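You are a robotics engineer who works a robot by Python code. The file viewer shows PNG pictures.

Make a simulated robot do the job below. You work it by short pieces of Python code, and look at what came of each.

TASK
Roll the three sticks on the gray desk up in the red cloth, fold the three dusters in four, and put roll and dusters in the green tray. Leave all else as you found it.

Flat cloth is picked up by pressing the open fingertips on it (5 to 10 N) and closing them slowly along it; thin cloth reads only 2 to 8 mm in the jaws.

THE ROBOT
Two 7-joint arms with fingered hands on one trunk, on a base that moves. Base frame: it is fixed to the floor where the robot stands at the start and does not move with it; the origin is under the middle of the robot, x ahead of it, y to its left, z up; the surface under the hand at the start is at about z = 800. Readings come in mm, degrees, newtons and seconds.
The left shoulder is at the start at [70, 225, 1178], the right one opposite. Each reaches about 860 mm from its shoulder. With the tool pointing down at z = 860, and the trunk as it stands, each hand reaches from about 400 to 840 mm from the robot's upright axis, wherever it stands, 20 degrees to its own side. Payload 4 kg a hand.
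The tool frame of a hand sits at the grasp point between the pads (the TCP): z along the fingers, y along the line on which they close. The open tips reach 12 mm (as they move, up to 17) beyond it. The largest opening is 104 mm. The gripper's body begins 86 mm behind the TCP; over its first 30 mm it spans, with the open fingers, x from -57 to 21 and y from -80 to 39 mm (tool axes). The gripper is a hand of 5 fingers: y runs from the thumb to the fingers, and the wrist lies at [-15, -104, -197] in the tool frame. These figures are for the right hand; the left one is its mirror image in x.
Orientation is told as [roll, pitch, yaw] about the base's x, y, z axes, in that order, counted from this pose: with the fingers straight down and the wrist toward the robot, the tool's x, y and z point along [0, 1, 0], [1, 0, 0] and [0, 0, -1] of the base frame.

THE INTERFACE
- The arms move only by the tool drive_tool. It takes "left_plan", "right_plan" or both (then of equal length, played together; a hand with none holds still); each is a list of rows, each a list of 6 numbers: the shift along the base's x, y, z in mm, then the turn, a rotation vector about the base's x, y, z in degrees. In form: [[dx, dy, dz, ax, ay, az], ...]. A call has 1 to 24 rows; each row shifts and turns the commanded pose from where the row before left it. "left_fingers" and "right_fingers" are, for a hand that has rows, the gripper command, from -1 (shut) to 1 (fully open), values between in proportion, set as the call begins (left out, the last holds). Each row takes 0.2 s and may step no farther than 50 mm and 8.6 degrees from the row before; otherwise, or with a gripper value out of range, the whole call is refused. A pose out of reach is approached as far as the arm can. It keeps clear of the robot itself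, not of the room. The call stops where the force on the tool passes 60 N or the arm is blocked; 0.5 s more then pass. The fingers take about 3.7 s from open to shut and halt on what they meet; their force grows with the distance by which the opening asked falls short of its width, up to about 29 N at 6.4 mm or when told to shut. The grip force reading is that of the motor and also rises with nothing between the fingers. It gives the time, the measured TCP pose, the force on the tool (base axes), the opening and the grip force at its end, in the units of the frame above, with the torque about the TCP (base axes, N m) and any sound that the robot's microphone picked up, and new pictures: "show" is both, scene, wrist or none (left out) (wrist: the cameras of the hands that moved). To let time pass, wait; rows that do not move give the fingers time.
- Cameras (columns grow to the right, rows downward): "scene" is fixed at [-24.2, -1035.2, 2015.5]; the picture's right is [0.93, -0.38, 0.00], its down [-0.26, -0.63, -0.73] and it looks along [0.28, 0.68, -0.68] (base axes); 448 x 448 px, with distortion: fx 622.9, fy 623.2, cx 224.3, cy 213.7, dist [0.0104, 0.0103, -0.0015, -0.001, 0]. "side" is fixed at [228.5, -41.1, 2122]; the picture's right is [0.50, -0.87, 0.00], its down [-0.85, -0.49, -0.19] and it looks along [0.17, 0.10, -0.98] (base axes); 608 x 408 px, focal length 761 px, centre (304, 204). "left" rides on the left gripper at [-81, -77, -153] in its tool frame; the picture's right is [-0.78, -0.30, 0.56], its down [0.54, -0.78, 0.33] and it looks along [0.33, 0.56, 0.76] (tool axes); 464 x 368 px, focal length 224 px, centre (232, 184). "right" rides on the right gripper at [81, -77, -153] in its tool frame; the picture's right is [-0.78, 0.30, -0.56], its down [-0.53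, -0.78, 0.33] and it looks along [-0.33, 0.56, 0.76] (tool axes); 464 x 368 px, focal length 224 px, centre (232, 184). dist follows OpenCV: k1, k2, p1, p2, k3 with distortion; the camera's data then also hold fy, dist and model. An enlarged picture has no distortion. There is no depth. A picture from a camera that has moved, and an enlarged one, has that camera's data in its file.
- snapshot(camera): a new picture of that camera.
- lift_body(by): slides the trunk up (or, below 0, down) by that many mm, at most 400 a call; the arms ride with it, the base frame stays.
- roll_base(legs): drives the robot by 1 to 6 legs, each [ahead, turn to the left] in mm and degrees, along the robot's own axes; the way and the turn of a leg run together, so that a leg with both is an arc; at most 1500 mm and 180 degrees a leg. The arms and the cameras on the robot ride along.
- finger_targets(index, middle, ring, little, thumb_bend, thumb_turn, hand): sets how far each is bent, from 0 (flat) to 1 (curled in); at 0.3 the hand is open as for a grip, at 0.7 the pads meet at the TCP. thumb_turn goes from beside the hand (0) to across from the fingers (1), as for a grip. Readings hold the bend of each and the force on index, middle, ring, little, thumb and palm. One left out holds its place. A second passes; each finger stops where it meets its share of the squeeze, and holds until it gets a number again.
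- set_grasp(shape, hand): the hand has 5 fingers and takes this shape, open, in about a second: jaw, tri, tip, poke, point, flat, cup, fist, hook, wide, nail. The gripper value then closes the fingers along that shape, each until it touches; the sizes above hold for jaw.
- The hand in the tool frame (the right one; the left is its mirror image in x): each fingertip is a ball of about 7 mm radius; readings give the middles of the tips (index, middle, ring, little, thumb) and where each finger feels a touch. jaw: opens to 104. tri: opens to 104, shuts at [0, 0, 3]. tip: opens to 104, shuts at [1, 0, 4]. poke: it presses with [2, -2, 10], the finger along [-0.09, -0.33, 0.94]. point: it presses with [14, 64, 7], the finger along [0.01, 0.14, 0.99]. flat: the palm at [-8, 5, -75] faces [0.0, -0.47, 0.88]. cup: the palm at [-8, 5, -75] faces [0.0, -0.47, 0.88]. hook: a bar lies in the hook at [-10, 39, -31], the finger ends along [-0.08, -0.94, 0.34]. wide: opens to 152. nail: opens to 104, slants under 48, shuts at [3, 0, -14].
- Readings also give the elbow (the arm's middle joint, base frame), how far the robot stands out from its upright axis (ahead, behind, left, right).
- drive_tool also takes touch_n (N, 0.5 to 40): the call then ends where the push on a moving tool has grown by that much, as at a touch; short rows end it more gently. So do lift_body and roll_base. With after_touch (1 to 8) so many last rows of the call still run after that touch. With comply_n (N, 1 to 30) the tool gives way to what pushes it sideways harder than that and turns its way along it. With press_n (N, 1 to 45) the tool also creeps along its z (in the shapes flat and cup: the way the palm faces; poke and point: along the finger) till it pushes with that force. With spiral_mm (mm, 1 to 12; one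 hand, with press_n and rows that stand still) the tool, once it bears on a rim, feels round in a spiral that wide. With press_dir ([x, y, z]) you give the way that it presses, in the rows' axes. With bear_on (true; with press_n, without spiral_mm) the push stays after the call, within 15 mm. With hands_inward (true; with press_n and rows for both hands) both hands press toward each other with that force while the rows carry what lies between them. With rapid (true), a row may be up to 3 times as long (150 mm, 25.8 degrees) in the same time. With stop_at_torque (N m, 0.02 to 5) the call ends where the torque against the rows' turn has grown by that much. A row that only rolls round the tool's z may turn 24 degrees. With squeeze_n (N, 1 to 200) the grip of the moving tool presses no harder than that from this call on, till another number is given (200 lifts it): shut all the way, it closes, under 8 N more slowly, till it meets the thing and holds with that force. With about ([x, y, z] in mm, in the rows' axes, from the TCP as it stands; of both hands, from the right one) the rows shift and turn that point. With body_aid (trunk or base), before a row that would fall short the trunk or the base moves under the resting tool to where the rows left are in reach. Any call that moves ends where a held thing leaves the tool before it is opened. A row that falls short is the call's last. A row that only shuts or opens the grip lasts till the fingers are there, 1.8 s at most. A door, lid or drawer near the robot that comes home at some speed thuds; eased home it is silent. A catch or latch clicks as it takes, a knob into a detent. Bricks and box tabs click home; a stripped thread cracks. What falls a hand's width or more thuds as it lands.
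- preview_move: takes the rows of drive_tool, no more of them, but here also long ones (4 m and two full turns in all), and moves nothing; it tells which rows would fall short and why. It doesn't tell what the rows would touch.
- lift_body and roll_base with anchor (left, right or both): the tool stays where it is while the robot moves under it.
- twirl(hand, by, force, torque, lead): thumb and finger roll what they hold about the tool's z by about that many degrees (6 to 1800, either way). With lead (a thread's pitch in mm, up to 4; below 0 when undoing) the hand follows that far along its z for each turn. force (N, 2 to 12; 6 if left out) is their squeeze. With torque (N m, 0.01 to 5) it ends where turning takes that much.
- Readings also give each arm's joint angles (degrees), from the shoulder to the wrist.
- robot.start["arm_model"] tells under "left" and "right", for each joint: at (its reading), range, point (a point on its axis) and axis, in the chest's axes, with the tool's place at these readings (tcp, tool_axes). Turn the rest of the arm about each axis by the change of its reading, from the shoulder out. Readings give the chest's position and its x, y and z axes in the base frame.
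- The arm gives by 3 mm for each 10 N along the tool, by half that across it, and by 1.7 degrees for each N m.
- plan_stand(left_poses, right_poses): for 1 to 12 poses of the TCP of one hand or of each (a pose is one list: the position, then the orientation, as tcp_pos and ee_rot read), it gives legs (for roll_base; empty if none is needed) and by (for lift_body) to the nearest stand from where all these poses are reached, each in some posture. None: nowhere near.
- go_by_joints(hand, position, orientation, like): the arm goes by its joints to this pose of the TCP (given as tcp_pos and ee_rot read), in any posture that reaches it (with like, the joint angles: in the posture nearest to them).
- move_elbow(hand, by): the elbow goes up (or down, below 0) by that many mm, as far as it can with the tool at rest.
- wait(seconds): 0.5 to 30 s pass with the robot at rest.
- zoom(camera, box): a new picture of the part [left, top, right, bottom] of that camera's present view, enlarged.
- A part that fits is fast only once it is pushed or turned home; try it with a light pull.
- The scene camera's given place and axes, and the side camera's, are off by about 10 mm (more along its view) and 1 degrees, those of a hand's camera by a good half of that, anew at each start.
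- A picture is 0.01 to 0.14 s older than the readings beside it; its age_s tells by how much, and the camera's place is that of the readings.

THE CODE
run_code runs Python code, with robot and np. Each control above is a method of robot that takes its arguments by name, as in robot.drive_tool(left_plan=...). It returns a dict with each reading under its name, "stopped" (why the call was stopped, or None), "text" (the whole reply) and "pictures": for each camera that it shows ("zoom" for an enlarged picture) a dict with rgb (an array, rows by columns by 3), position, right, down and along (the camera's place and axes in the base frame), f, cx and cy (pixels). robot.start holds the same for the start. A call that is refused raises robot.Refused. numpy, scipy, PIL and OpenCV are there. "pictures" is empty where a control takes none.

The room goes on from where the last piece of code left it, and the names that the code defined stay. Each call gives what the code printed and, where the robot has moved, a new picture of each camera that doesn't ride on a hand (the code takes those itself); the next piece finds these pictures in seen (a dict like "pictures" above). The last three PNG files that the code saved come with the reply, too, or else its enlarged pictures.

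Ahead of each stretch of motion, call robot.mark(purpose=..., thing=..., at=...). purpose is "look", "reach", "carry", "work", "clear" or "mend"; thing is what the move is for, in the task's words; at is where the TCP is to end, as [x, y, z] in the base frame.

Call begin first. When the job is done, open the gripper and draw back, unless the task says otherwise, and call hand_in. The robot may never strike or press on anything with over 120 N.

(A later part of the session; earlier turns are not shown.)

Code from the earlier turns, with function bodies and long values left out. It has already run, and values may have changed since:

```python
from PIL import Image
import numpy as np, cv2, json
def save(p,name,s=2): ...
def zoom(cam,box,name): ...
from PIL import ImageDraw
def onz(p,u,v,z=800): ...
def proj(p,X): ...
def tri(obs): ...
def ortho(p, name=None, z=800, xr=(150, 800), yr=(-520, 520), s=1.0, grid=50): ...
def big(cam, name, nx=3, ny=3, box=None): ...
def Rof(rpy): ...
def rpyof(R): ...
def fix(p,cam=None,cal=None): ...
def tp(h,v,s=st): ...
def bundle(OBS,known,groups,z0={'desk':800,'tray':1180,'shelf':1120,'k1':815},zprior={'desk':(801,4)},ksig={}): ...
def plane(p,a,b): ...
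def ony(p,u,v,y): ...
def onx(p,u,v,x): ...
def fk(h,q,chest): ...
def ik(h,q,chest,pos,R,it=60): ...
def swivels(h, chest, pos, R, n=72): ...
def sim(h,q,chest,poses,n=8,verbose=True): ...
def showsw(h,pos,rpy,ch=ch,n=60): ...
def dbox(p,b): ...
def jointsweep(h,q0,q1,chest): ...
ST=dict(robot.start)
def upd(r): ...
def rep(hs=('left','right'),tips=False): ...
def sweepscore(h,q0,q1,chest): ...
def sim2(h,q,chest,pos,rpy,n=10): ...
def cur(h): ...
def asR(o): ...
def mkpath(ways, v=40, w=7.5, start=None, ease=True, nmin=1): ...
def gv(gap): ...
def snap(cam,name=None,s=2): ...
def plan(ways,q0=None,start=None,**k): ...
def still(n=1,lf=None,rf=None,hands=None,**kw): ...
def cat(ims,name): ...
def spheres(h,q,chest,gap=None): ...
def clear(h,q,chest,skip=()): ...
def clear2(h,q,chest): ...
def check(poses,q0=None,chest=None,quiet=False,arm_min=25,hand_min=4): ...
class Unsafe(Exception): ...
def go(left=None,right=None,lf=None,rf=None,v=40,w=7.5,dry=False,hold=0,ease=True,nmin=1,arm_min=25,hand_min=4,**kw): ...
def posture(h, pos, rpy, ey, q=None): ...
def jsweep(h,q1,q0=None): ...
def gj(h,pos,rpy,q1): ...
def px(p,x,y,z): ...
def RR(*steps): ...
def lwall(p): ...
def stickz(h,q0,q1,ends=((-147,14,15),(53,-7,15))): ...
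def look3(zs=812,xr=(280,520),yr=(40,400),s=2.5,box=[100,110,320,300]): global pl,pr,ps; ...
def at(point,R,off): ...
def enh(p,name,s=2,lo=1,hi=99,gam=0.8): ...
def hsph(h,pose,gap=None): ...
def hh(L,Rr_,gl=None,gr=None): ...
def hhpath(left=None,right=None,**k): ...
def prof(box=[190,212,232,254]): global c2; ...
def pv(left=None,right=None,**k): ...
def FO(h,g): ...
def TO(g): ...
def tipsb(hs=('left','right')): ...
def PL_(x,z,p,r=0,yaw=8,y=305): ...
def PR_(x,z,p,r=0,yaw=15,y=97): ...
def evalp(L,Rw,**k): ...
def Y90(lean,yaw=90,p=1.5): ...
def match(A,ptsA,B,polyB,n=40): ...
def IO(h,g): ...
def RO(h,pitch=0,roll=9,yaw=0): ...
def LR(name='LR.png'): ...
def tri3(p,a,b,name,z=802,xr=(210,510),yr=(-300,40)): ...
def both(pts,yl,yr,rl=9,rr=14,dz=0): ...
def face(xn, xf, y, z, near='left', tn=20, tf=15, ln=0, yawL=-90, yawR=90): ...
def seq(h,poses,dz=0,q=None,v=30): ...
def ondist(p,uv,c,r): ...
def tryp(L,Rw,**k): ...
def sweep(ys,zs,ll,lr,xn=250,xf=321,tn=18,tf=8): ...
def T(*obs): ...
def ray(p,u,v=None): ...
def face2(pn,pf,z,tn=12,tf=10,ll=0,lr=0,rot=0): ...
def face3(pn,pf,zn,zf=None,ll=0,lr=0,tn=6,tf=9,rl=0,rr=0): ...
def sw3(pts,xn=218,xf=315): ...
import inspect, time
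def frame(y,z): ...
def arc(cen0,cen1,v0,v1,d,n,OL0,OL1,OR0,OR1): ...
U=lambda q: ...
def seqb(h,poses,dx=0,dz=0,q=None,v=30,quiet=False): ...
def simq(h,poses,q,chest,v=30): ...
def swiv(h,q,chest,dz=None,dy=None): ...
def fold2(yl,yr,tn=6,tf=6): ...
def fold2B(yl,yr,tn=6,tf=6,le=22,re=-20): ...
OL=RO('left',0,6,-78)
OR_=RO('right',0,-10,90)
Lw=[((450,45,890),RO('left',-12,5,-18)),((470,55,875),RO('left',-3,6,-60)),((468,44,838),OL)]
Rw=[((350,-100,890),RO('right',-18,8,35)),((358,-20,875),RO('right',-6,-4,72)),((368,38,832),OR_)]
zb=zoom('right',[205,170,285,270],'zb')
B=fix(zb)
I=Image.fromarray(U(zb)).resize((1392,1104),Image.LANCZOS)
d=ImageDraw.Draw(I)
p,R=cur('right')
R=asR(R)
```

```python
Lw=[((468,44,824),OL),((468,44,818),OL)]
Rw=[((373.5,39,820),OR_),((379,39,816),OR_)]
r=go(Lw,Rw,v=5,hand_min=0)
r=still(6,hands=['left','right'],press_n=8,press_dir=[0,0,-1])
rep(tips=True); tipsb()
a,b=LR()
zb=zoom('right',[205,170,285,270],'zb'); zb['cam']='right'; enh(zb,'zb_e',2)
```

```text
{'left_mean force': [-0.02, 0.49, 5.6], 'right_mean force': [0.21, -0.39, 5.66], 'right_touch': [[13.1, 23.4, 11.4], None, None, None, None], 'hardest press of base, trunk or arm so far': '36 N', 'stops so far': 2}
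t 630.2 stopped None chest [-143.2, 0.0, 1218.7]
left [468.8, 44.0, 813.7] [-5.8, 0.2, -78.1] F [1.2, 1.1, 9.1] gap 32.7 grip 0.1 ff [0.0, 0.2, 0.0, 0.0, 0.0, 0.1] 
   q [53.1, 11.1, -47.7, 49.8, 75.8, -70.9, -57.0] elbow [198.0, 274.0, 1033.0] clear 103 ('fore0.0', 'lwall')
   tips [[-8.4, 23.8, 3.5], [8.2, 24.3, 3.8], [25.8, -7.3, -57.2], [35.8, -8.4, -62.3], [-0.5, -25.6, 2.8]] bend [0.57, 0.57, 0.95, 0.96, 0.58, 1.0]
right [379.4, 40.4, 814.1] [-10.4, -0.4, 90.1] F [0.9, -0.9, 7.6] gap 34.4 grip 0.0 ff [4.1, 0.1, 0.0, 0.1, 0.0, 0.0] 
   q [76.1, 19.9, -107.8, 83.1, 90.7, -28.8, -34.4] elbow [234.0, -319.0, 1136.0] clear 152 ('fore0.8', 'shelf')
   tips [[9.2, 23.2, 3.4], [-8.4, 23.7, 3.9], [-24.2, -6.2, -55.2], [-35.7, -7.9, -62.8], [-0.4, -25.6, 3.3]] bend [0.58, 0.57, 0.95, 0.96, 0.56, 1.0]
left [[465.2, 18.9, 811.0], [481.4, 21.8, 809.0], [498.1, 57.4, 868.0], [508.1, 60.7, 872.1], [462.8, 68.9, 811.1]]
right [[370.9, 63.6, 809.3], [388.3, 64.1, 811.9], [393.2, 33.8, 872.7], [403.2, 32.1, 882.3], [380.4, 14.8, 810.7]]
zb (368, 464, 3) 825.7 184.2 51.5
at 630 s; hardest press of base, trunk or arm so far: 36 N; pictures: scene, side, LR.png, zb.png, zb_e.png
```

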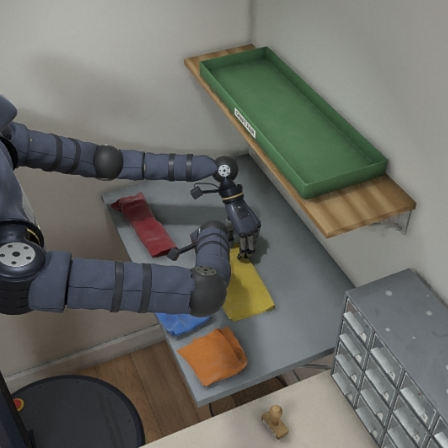

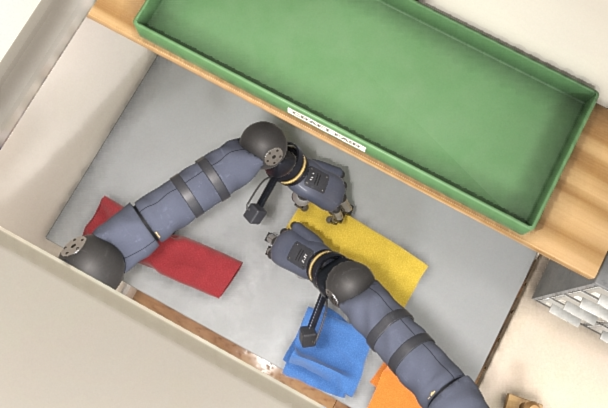

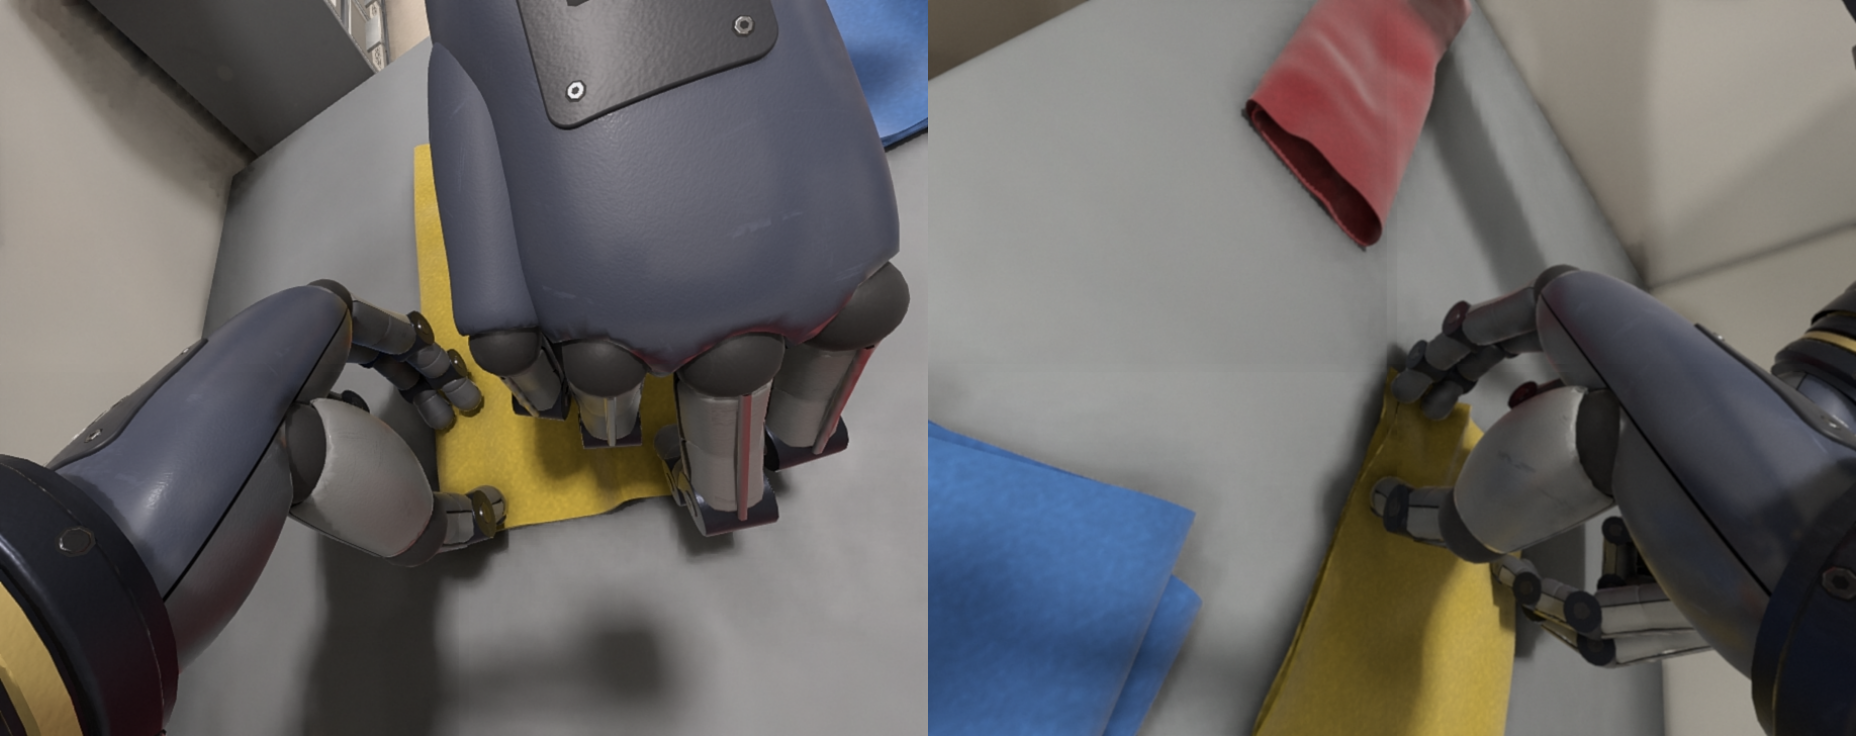

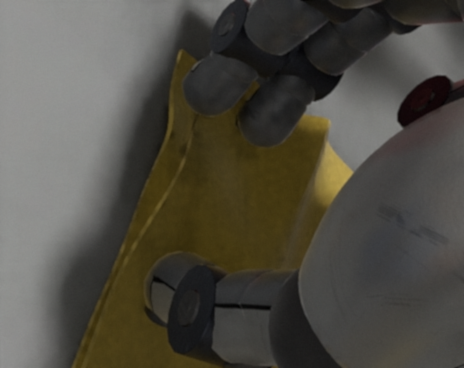

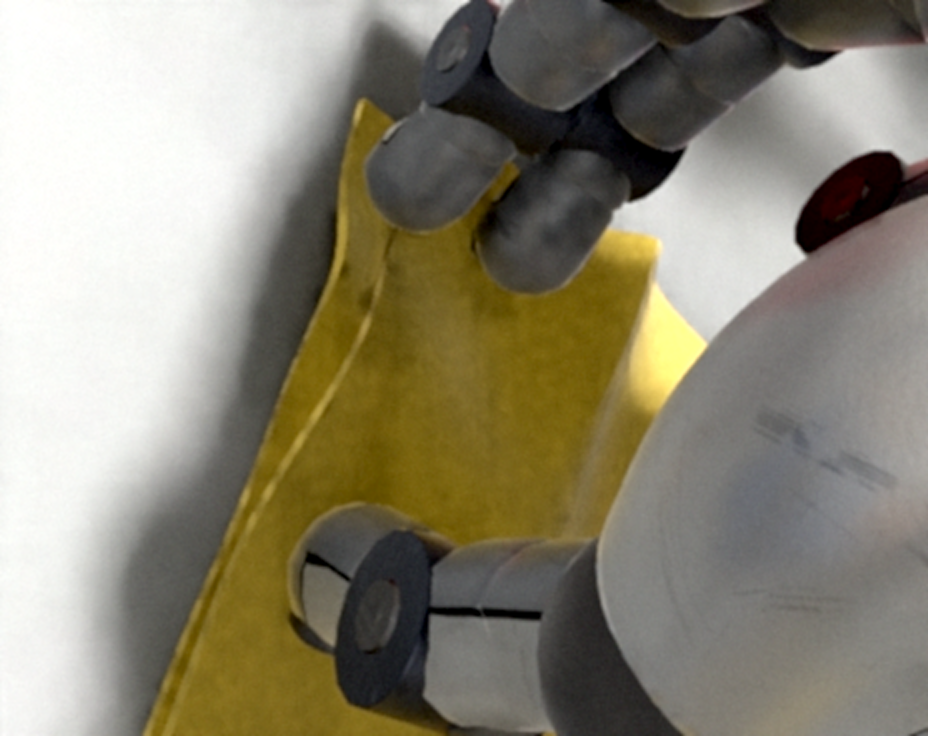

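```python
r=still(9,lf=-1,rf=-1,press_n=8,press_dir=[0,0,-1],squeeze_n=16)
rep(tips=True); tipsb()
a,b=LR()
zb=zoom('right',[195,170,285,280],'zb'); zb['cam']='right'; enh(zb,'zb_e',2)
```

```text
{'left_mean force': [-0.51, 0.26, 7.93], 'right_mean force': [0.79, 0.97, 7.99], 'hardest press of base, trunk or arm so far': '36 N', 'stops so far': 2}
t 634.2 stopped None chest [-143.3, 0.2, 1218.6]
left [468.5, 44.5, 813.4] [-5.9, 0.2, -78.1] F [-0.5, 0.3, 7.9] gap 0.0 grip 16.1 ff [0.0, 0.0, 0.0, 0.0, 0.0, 0.0] 
   q [53.1, 11.1, -47.6, 49.7, 75.9, -71.0, -57.1] elbow [198.0, 274.0, 1033.0] clear 103 ('fore0.0', 'lwall')
   tips [[-8.2, 1.7, 4.4], [6.6, 0.9, 3.6], [25.2, -6.4, -64.8], [36.9, -5.2, -71.0], [-1.1, -13.9, 3.6]] bend [0.71, 0.72, 1.0, 1.0, 0.65, 1.0]
right [379.8, 40.6, 814.8] [-10.5, -0.2, 90.1] F [0.7, 0.6, 8.8] gap 0.0 grip 16.0 ff [0.0, 0.0, 0.0, 0.0, 0.0, 0.0] 
   q [76.2, 19.8, -107.8, 83.1, 90.3, -28.9, -34.1] elbow [235.0, -319.0, 1137.0] clear 152 ('fore0.8', 'shelf')
   tips [[8.4, 0.2, 4.4], [-8.4, 4.5, 5.8], [-24.9, -3.4, -66.5], [-36.8, -6.2, -71.0], [-2.6, -11.2, 4.3]] bend [0.7, 0.7, 1.0, 1.0, 0.7, 1.0]
left [[460.4, 41.1, 809.9], [474.7, 44.9, 809.1], [498.3, 57.1, 875.3], [510.5, 58.4, 880.2], [464.2, 57.8, 810.0]]
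right [[372.3, 40.8, 808.9], [389.1, 45.1, 810.6], [392.2, 37.0, 884.7], [403.1, 34.2, 891.3], [383.2, 29.4, 811.0]]
zb (368, 464, 3) 750.7 205.2 46.8
at 637 s; hardest press of base, trunk or arm so far: 36 N; pictures: scene, side, LR.png, zb.png, zb_e.png
```

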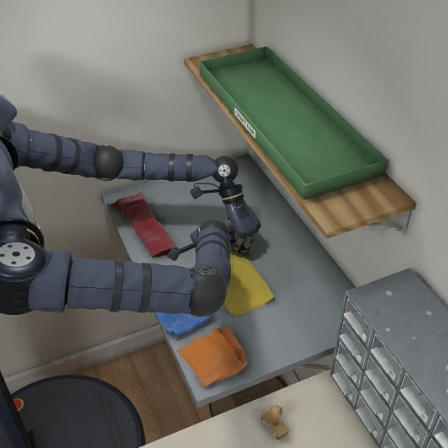

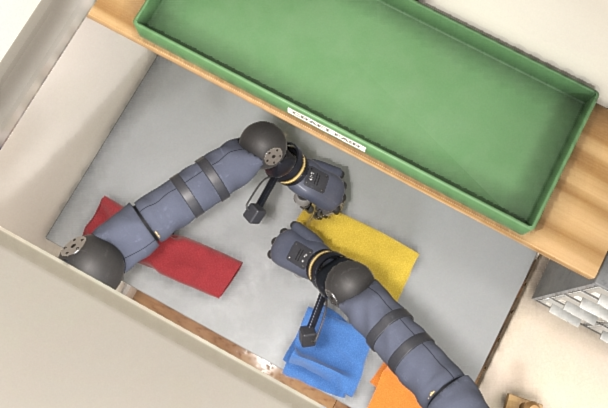

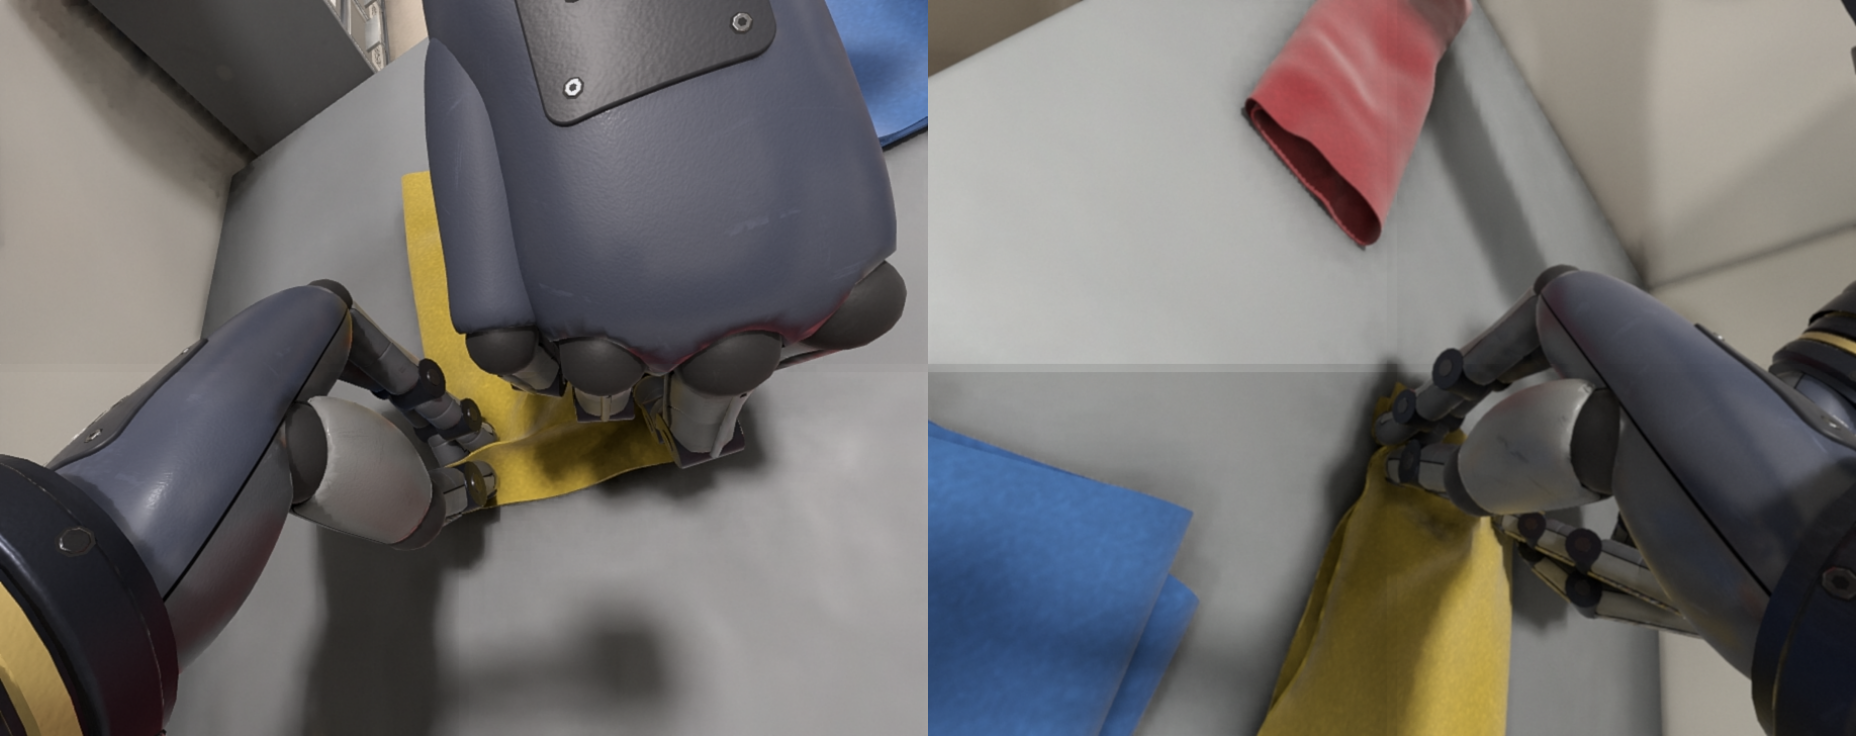

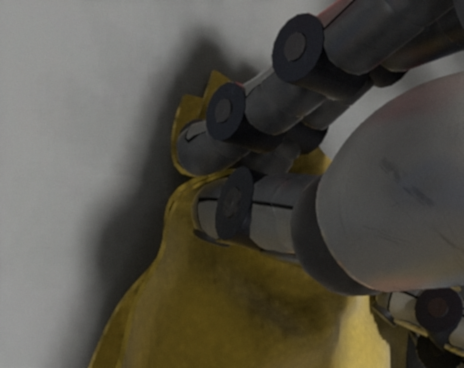

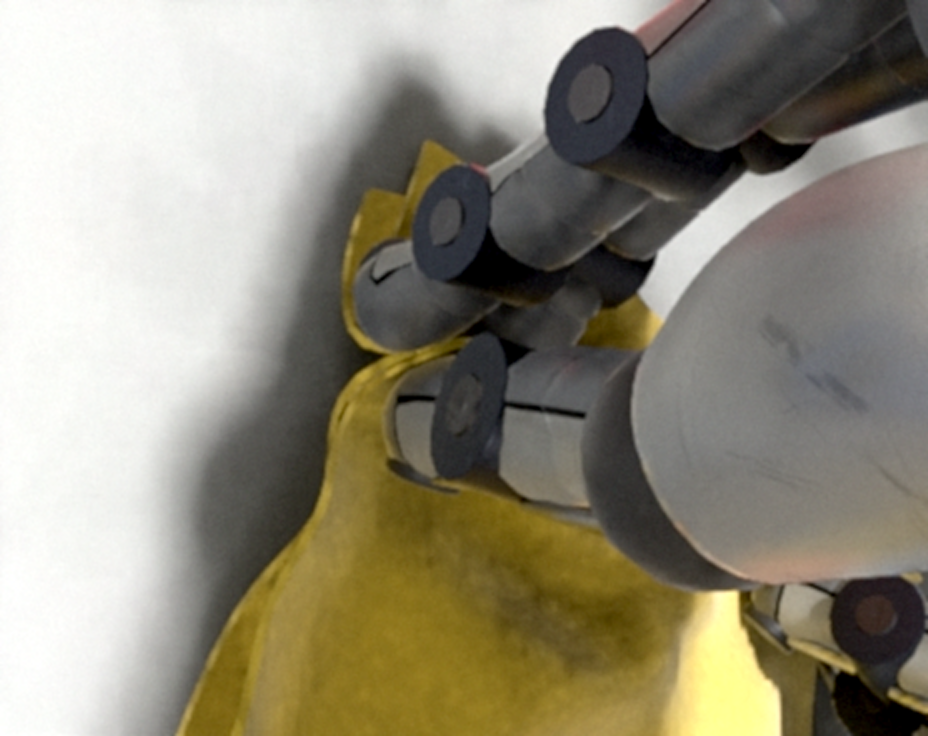

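```python
robot.mark(purpose='work',thing='yellow duster (second fold)',at=[380,-103,830])
def PB(yl,yr,z,ll=0,lr=0,xl=468.5,xr=379.8,zr=None): return ((xl,yl,z),RO('left',-ll,6,-78)),((xr,yr,z+1 if zr is None else zr),RO('right',lr,-10,90))
W=[PB(41,37,835),PB(22,18,866,0,-2),PB(-15,-19,886,2,-5)]
print(evalp([w[0] for w in W],[w[1] for w in W]))
r=go([w[0] for w in W],[w[1] for w in W],v=14,hand_min=0)
rep()
a,b=LR(); p=big('side',None,3,3); tri3(p,a,b,'t3.png',z=805,xr=(280,560),yr=(-220,140))
```

```text
{'left': (71, 47, 278, 31, np.float64(0.0)), 'right': (127, 67, -324, 40, np.float64(0.0)), 'hh': (29, 11, 8)}
t 639.4 stopped None chest [-141.2, 0.2, 1218.6]
left [468.3, -14.9, 879.9] [-6.5, -1.8, -78.1] F [-0.6, -0.3, -1.0] gap 0.0 grip 15.9 ff [0.1, 0.1, 0.0, 0.0, 0.0, 0.0] 
   q [56.9, 7.5, -47.3, 55.2, 74.3, -73.9, -46.9] elbow [212.0, 253.0, 1050.0] clear 53 ('hand14', 'shelf')
right [379.6, -20.1, 882.2] [-9.5, -4.5, 90.0] F [0.6, 0.7, 1.5] gap 0.0 grip 15.6 ff [0.0, 0.1, 0.0, 0.1, 0.0, 0.0] 
   q [79.6, 33.9, -101.7, 94.1, 99.7, -33.6, -43.1] elbow [207.0, -393.0, 1163.0] clear 112 ('hand14', 'shelf')
at 639 s; hardest press of base, trunk or arm so far: 36 N; pictures: scene, side, LR.png, t3.png
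```

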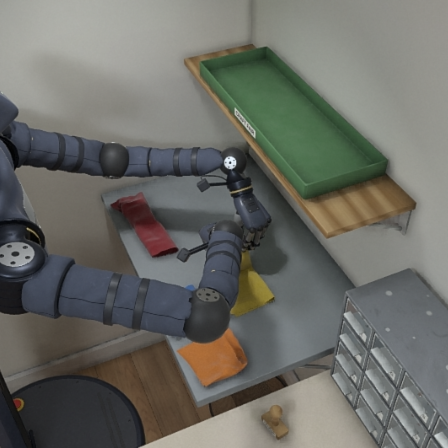

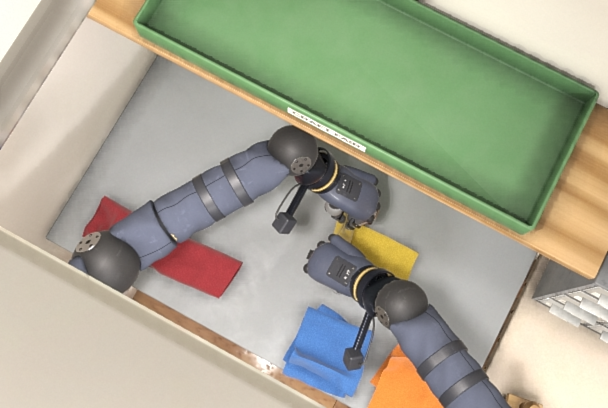

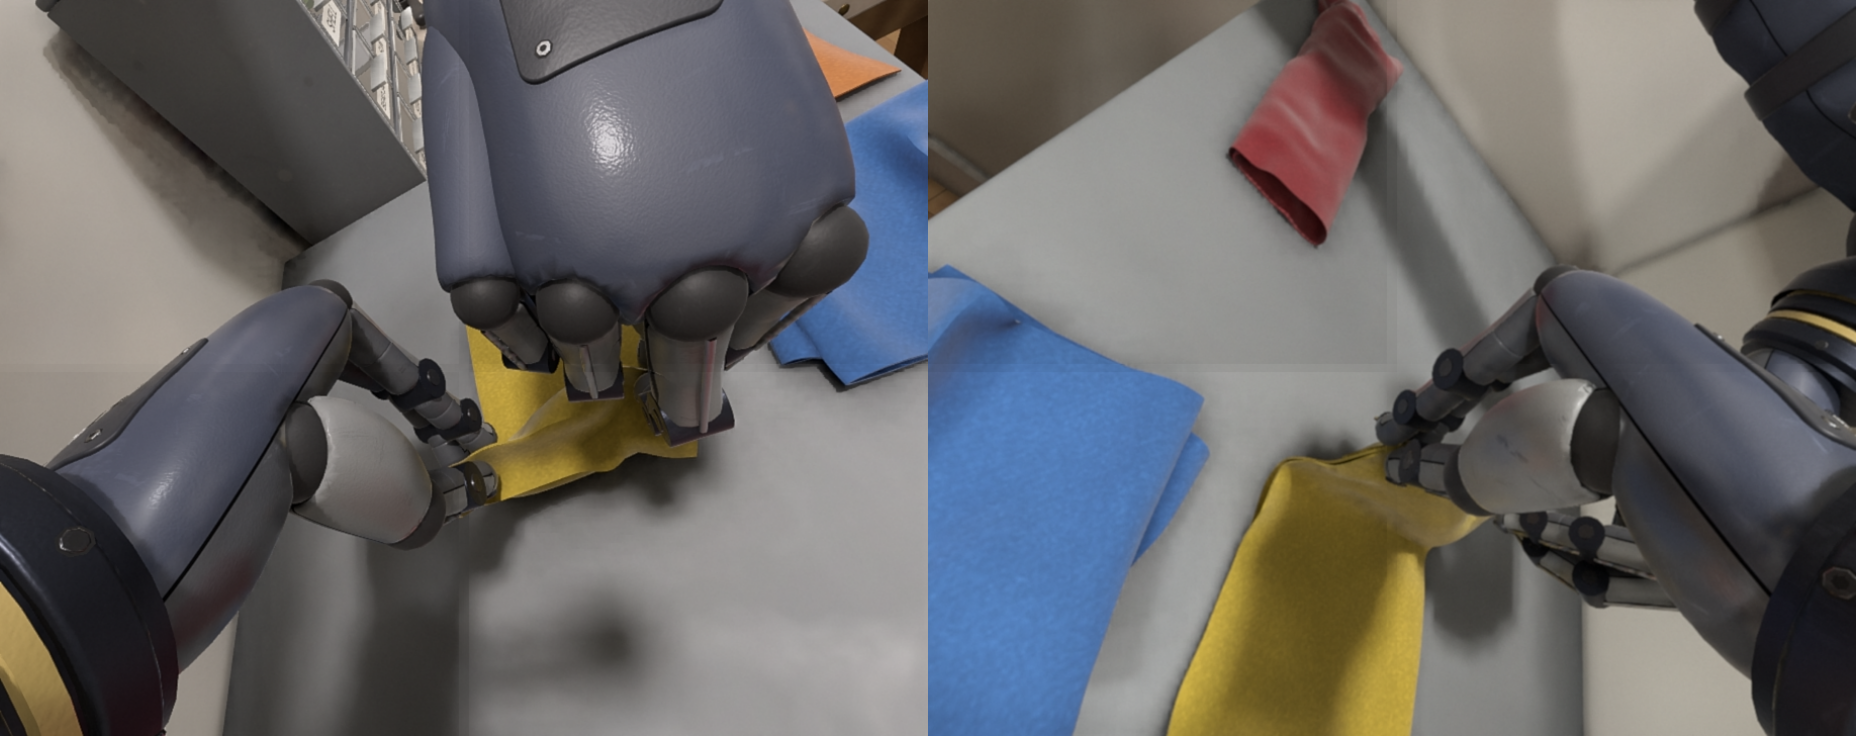

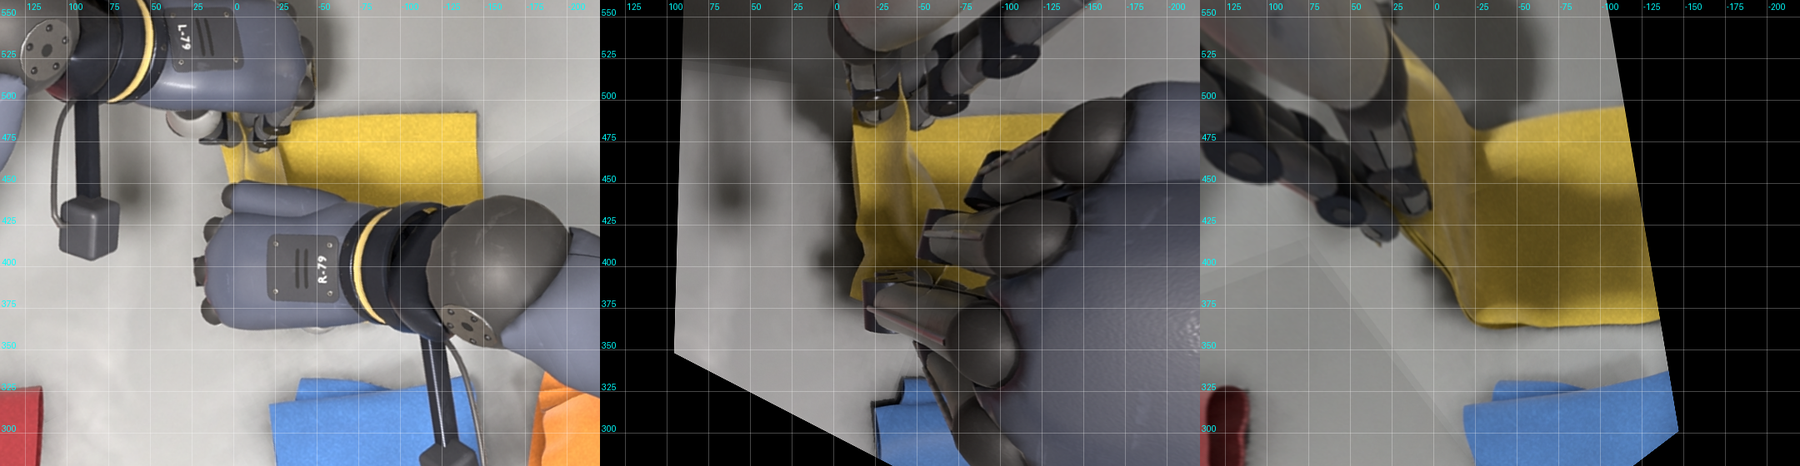

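```python
W=[PB(-52,-52,880,3,-10,xl=469.5,xr=380),PB(-84,-82,860,5,-16,xl=470.5,xr=381),PB(-100,-98,834,6,-22,xl=471,xr=382)]
print(evalp([w[0] for w in W],[w[1] for w in W]))
r=go([w[0] for w in W],[w[1] for w in W],v=13,hand_min=0)
rep(); tipsb()
a,b=LR(); p=big('side',None,3,3); tri3(p,a,b,'t3.png',z=808,xr=(300,540),yr=(-220,40))
```

```text
{'left': (75, 54, 239, 18, np.float64(0.0)), 'right': (135, 51, -412, 34, np.float64(0.0)), 'hh': (30, 11, 8)}
t 642.0 stopped None chest [-141.3, 0.1, 1217.7]
left [471.5, -99.7, 833.8] [-5.8, -6.2, -77.9] F [-1.9, 0.2, 0.0] gap 0.0 grip 16.0 ff [0.0, 0.1, 0.0, 0.0, 0.0, 0.1] 
   q [58.5, -3.6, -53.8, 38.2, 80.1, -60.7, -54.6] elbow [215.0, 188.0, 1056.0] clear 108 ('hand14', 'shelf')
right [382.0, -98.0, 835.0] [-10.1, -21.9, 90.1] F [0.6, 1.4, 2.6] gap 0.0 grip 16.1 ff [0.0, 0.0, 0.1, 0.0, 0.0, 0.0] 
   q [54.8, 45.7, -80.3, 85.4, 129.5, -38.2, -90.5] elbow [130.0, -448.0, 1080.0] clear 137 ('hand14', 'cab')
left [[463.5, -103.5, 830.5], [477.8, -99.7, 829.7], [501.6, -81.7, 895.3], [511.8, -78.4, 899.8], [467.3, -86.9, 828.8]]
right [[373.7, -96.4, 831.3], [391.3, -92.2, 832.7], [394.9, -127.2, 898.5], [405.8, -132.2, 903.5], [385.1, -105.6, 828.5]]
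at 642 s; hardest press of base, trunk or arm so far: 36 N; pictures: scene, side, LR.png, t3.png
```

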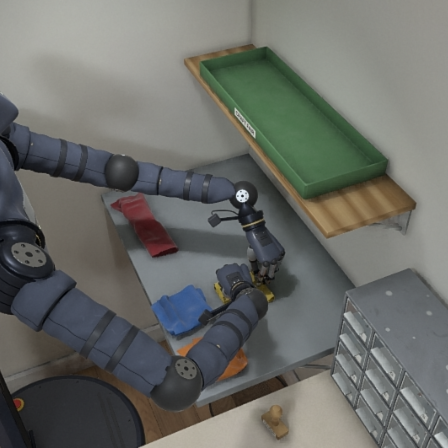

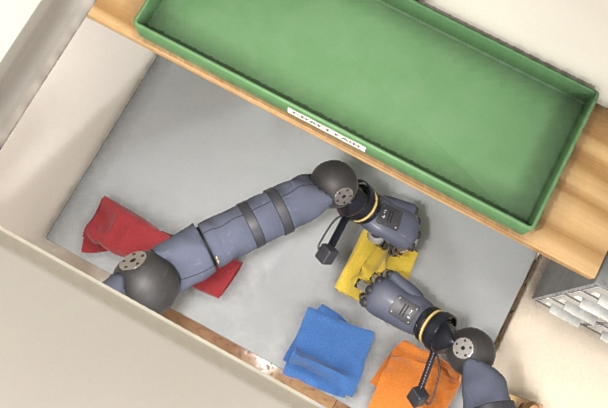

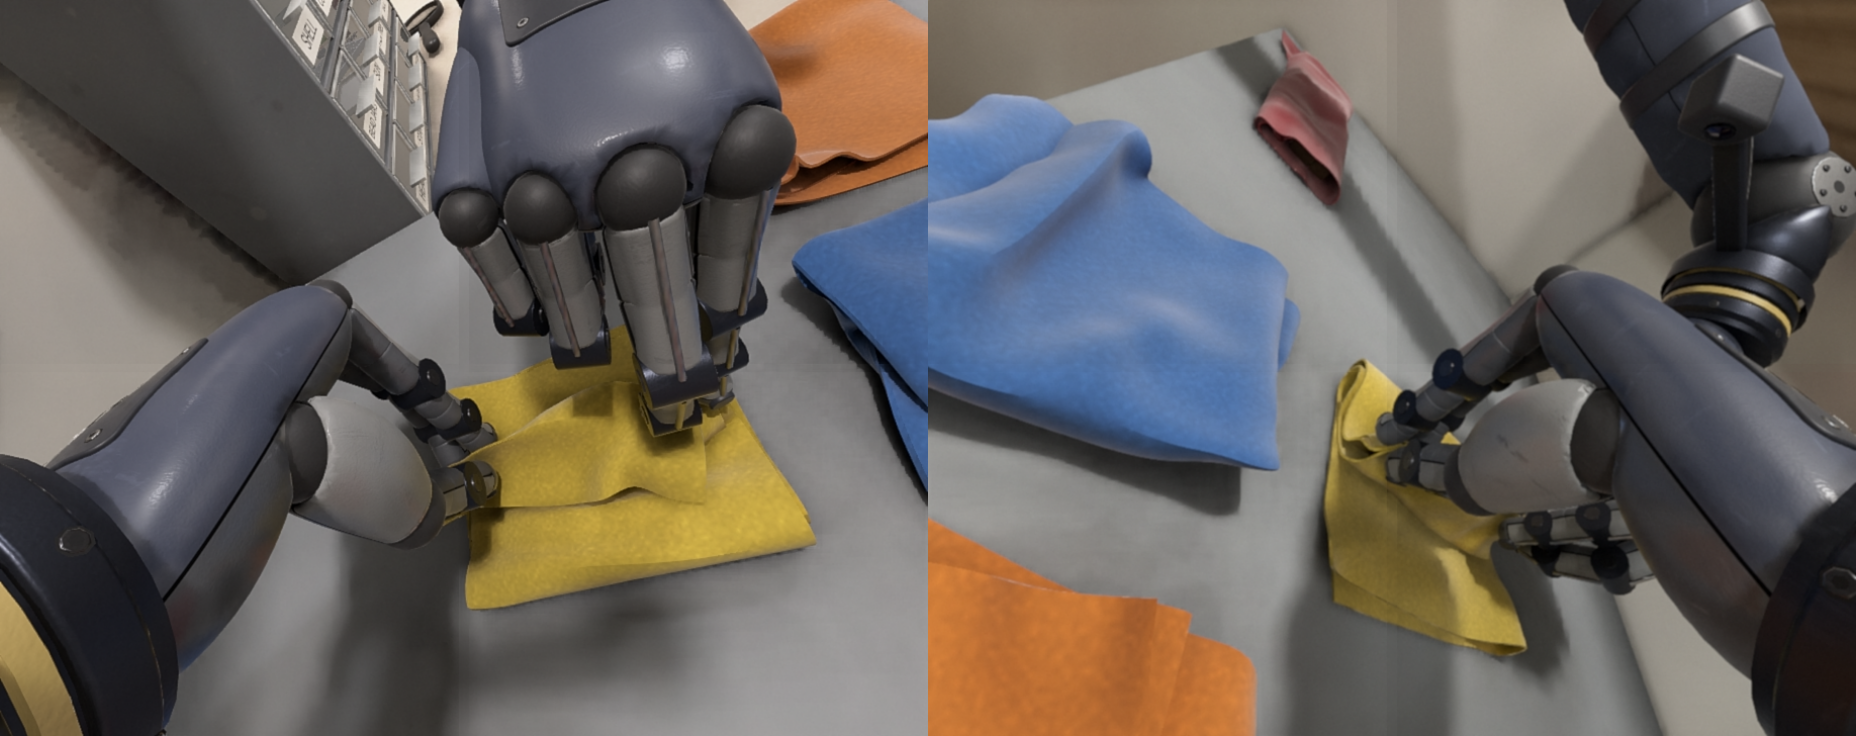

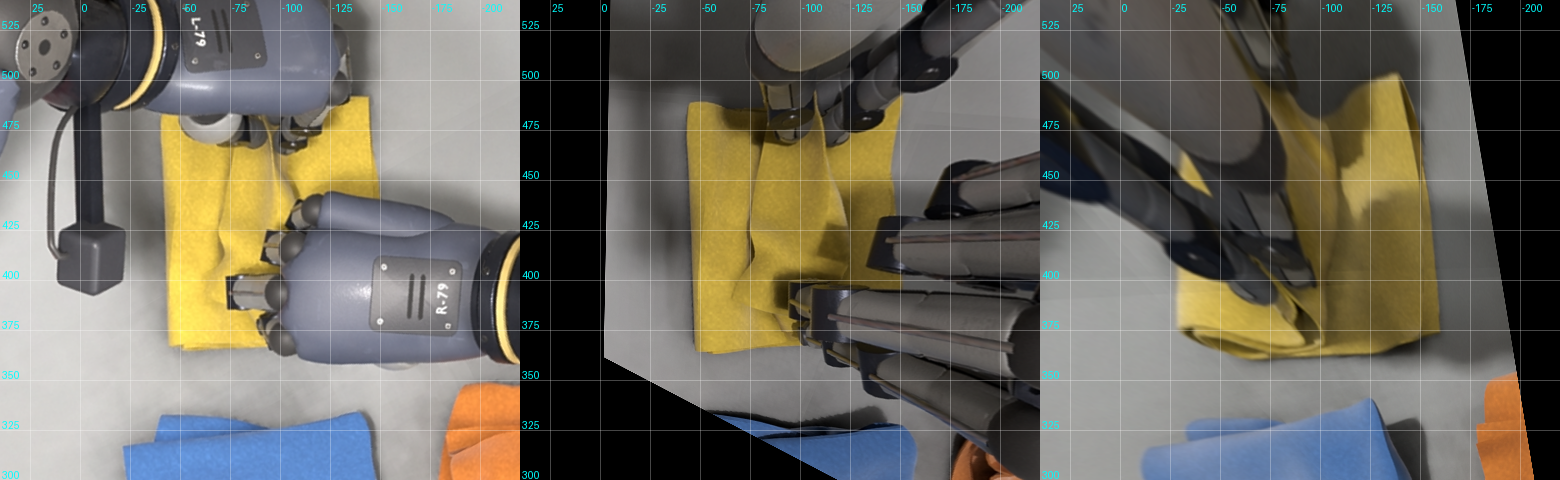

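```python
robot.mark(purpose='clear',thing='yellow duster (folded in four)',at=[375,-130,905])
r=still(3,lf=gv(30),rf=gv(30))
W=[PB(-100,-99,842,6,-22,xl=471,xr=382),PB(-95,-108,870,7,-22,xl=468,xr=378),PB(-70,-135,905,8,-22,xl=455,xr=368)]
print(evalp([w[0] for w in W],[w[1] for w in W]))
r=go([w[0] for w in W],[w[1] for w in W],v=14,hand_min=0)
rep()
time.sleep(1.5)
a,b=LR(); p=big('side',None,3,3); tri3(p,a,b,'t3.png',z=808,xr=(300,540),yr=(-220,40))
```

```text
{'left_mean force': [-1.65, 0.16, -0.1], 'right_mean force': [0.39, 1.68, 1.98], 'hardest press of base, trunk or arm so far': '36 N', 'stops so far': 2}
{'left': (75, 44, 249, 20, np.float64(0.0)), 'right': (167, 66, -453, 34, np.float64(0.0)), 'hh': (33, 11, 6)}
t 645.4 stopped None chest [-141.3, -0.2, 1219.1]
left [454.4, -70.1, 905.1] [-6.1, -7.8, -77.8] F [-0.8, -1.3, -1.5] gap 28.9 grip 0.0 ff [0.0, 0.1, 0.0, 0.0, 0.0, 0.0] 
   q [59.4, 8.1, -56.4, 60.5, 82.6, -64.8, -41.2] elbow [217.0, 255.0, 1060.9] clear 43 ('hand14', 'shelf')
right [367.9, -135.0, 905.8] [-10.1, -21.9, 90.1] F [0.7, 1.3, 2.3] gap 30.9 grip 0.0 ff [0.0, 0.1, 0.0, 0.1, 0.1, 0.1] 
   q [61.1, 55.6, -80.4, 95.6, 130.4, -41.0, -84.4] elbow [107.0, -486.0, 1124.0] clear 133 ('hand14', 'cab')
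at 645 s; hardest press of base, trunk or arm so far: 36 N; pictures: scene, side, LR.png, t3.png
```

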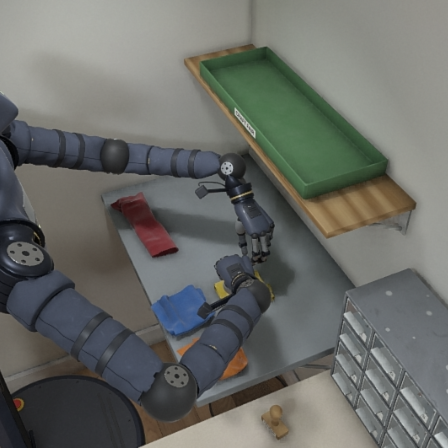

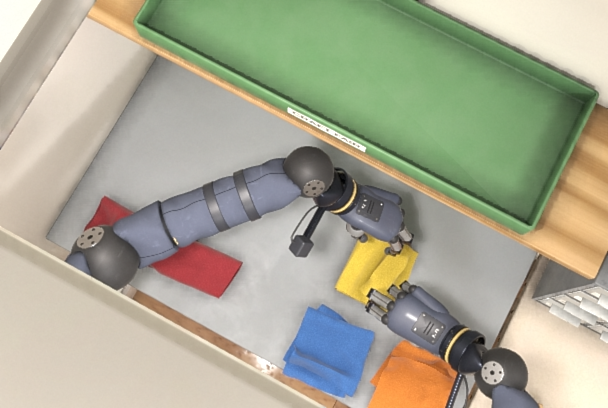

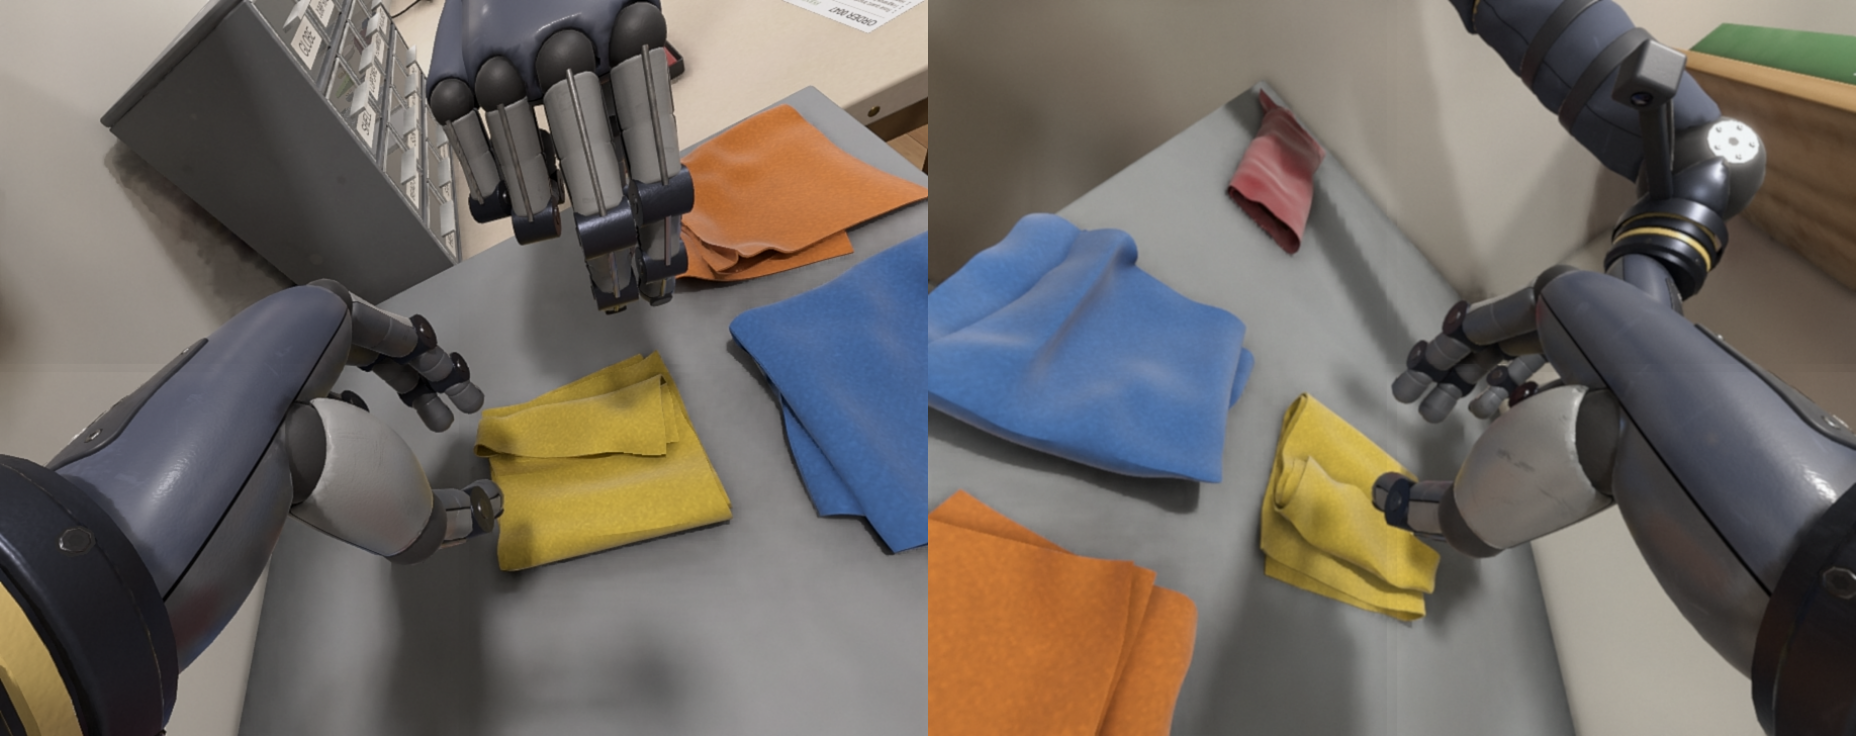

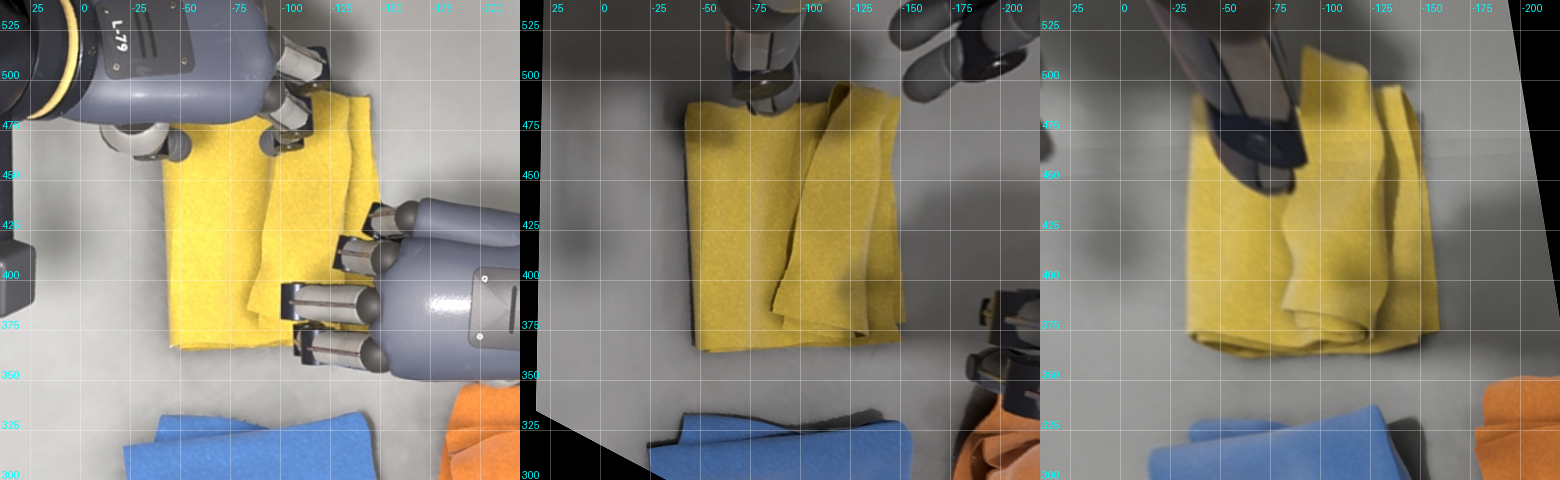

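```python
za=zoom('left',[230,165,375,295],'za'); za['cam']='left'
zb=zoom('right',[150,185,270,320],'zb'); zb['cam']='right'
z2=big('side',None,1,1,box=[325,225,430,310])
Image.fromarray(np.hstack([cv2.resize(U(za),(928,736),interpolation=cv2.INTER_CUBIC),cv2.resize(U(zb),(928,736),interpolation=cv2.INTER_CUBIC)])).save('ab.png'); enh(z2,'z2_e',2)
```

```text
za (368, 464, 3) 635.2 32.4 53.8
zb (368, 464, 3) 611.6 292.0 -2.7
at 645 s; hardest press of base, trunk or arm so far: 36 N; pictures: zb.png, ab.png, z2_e.png
```

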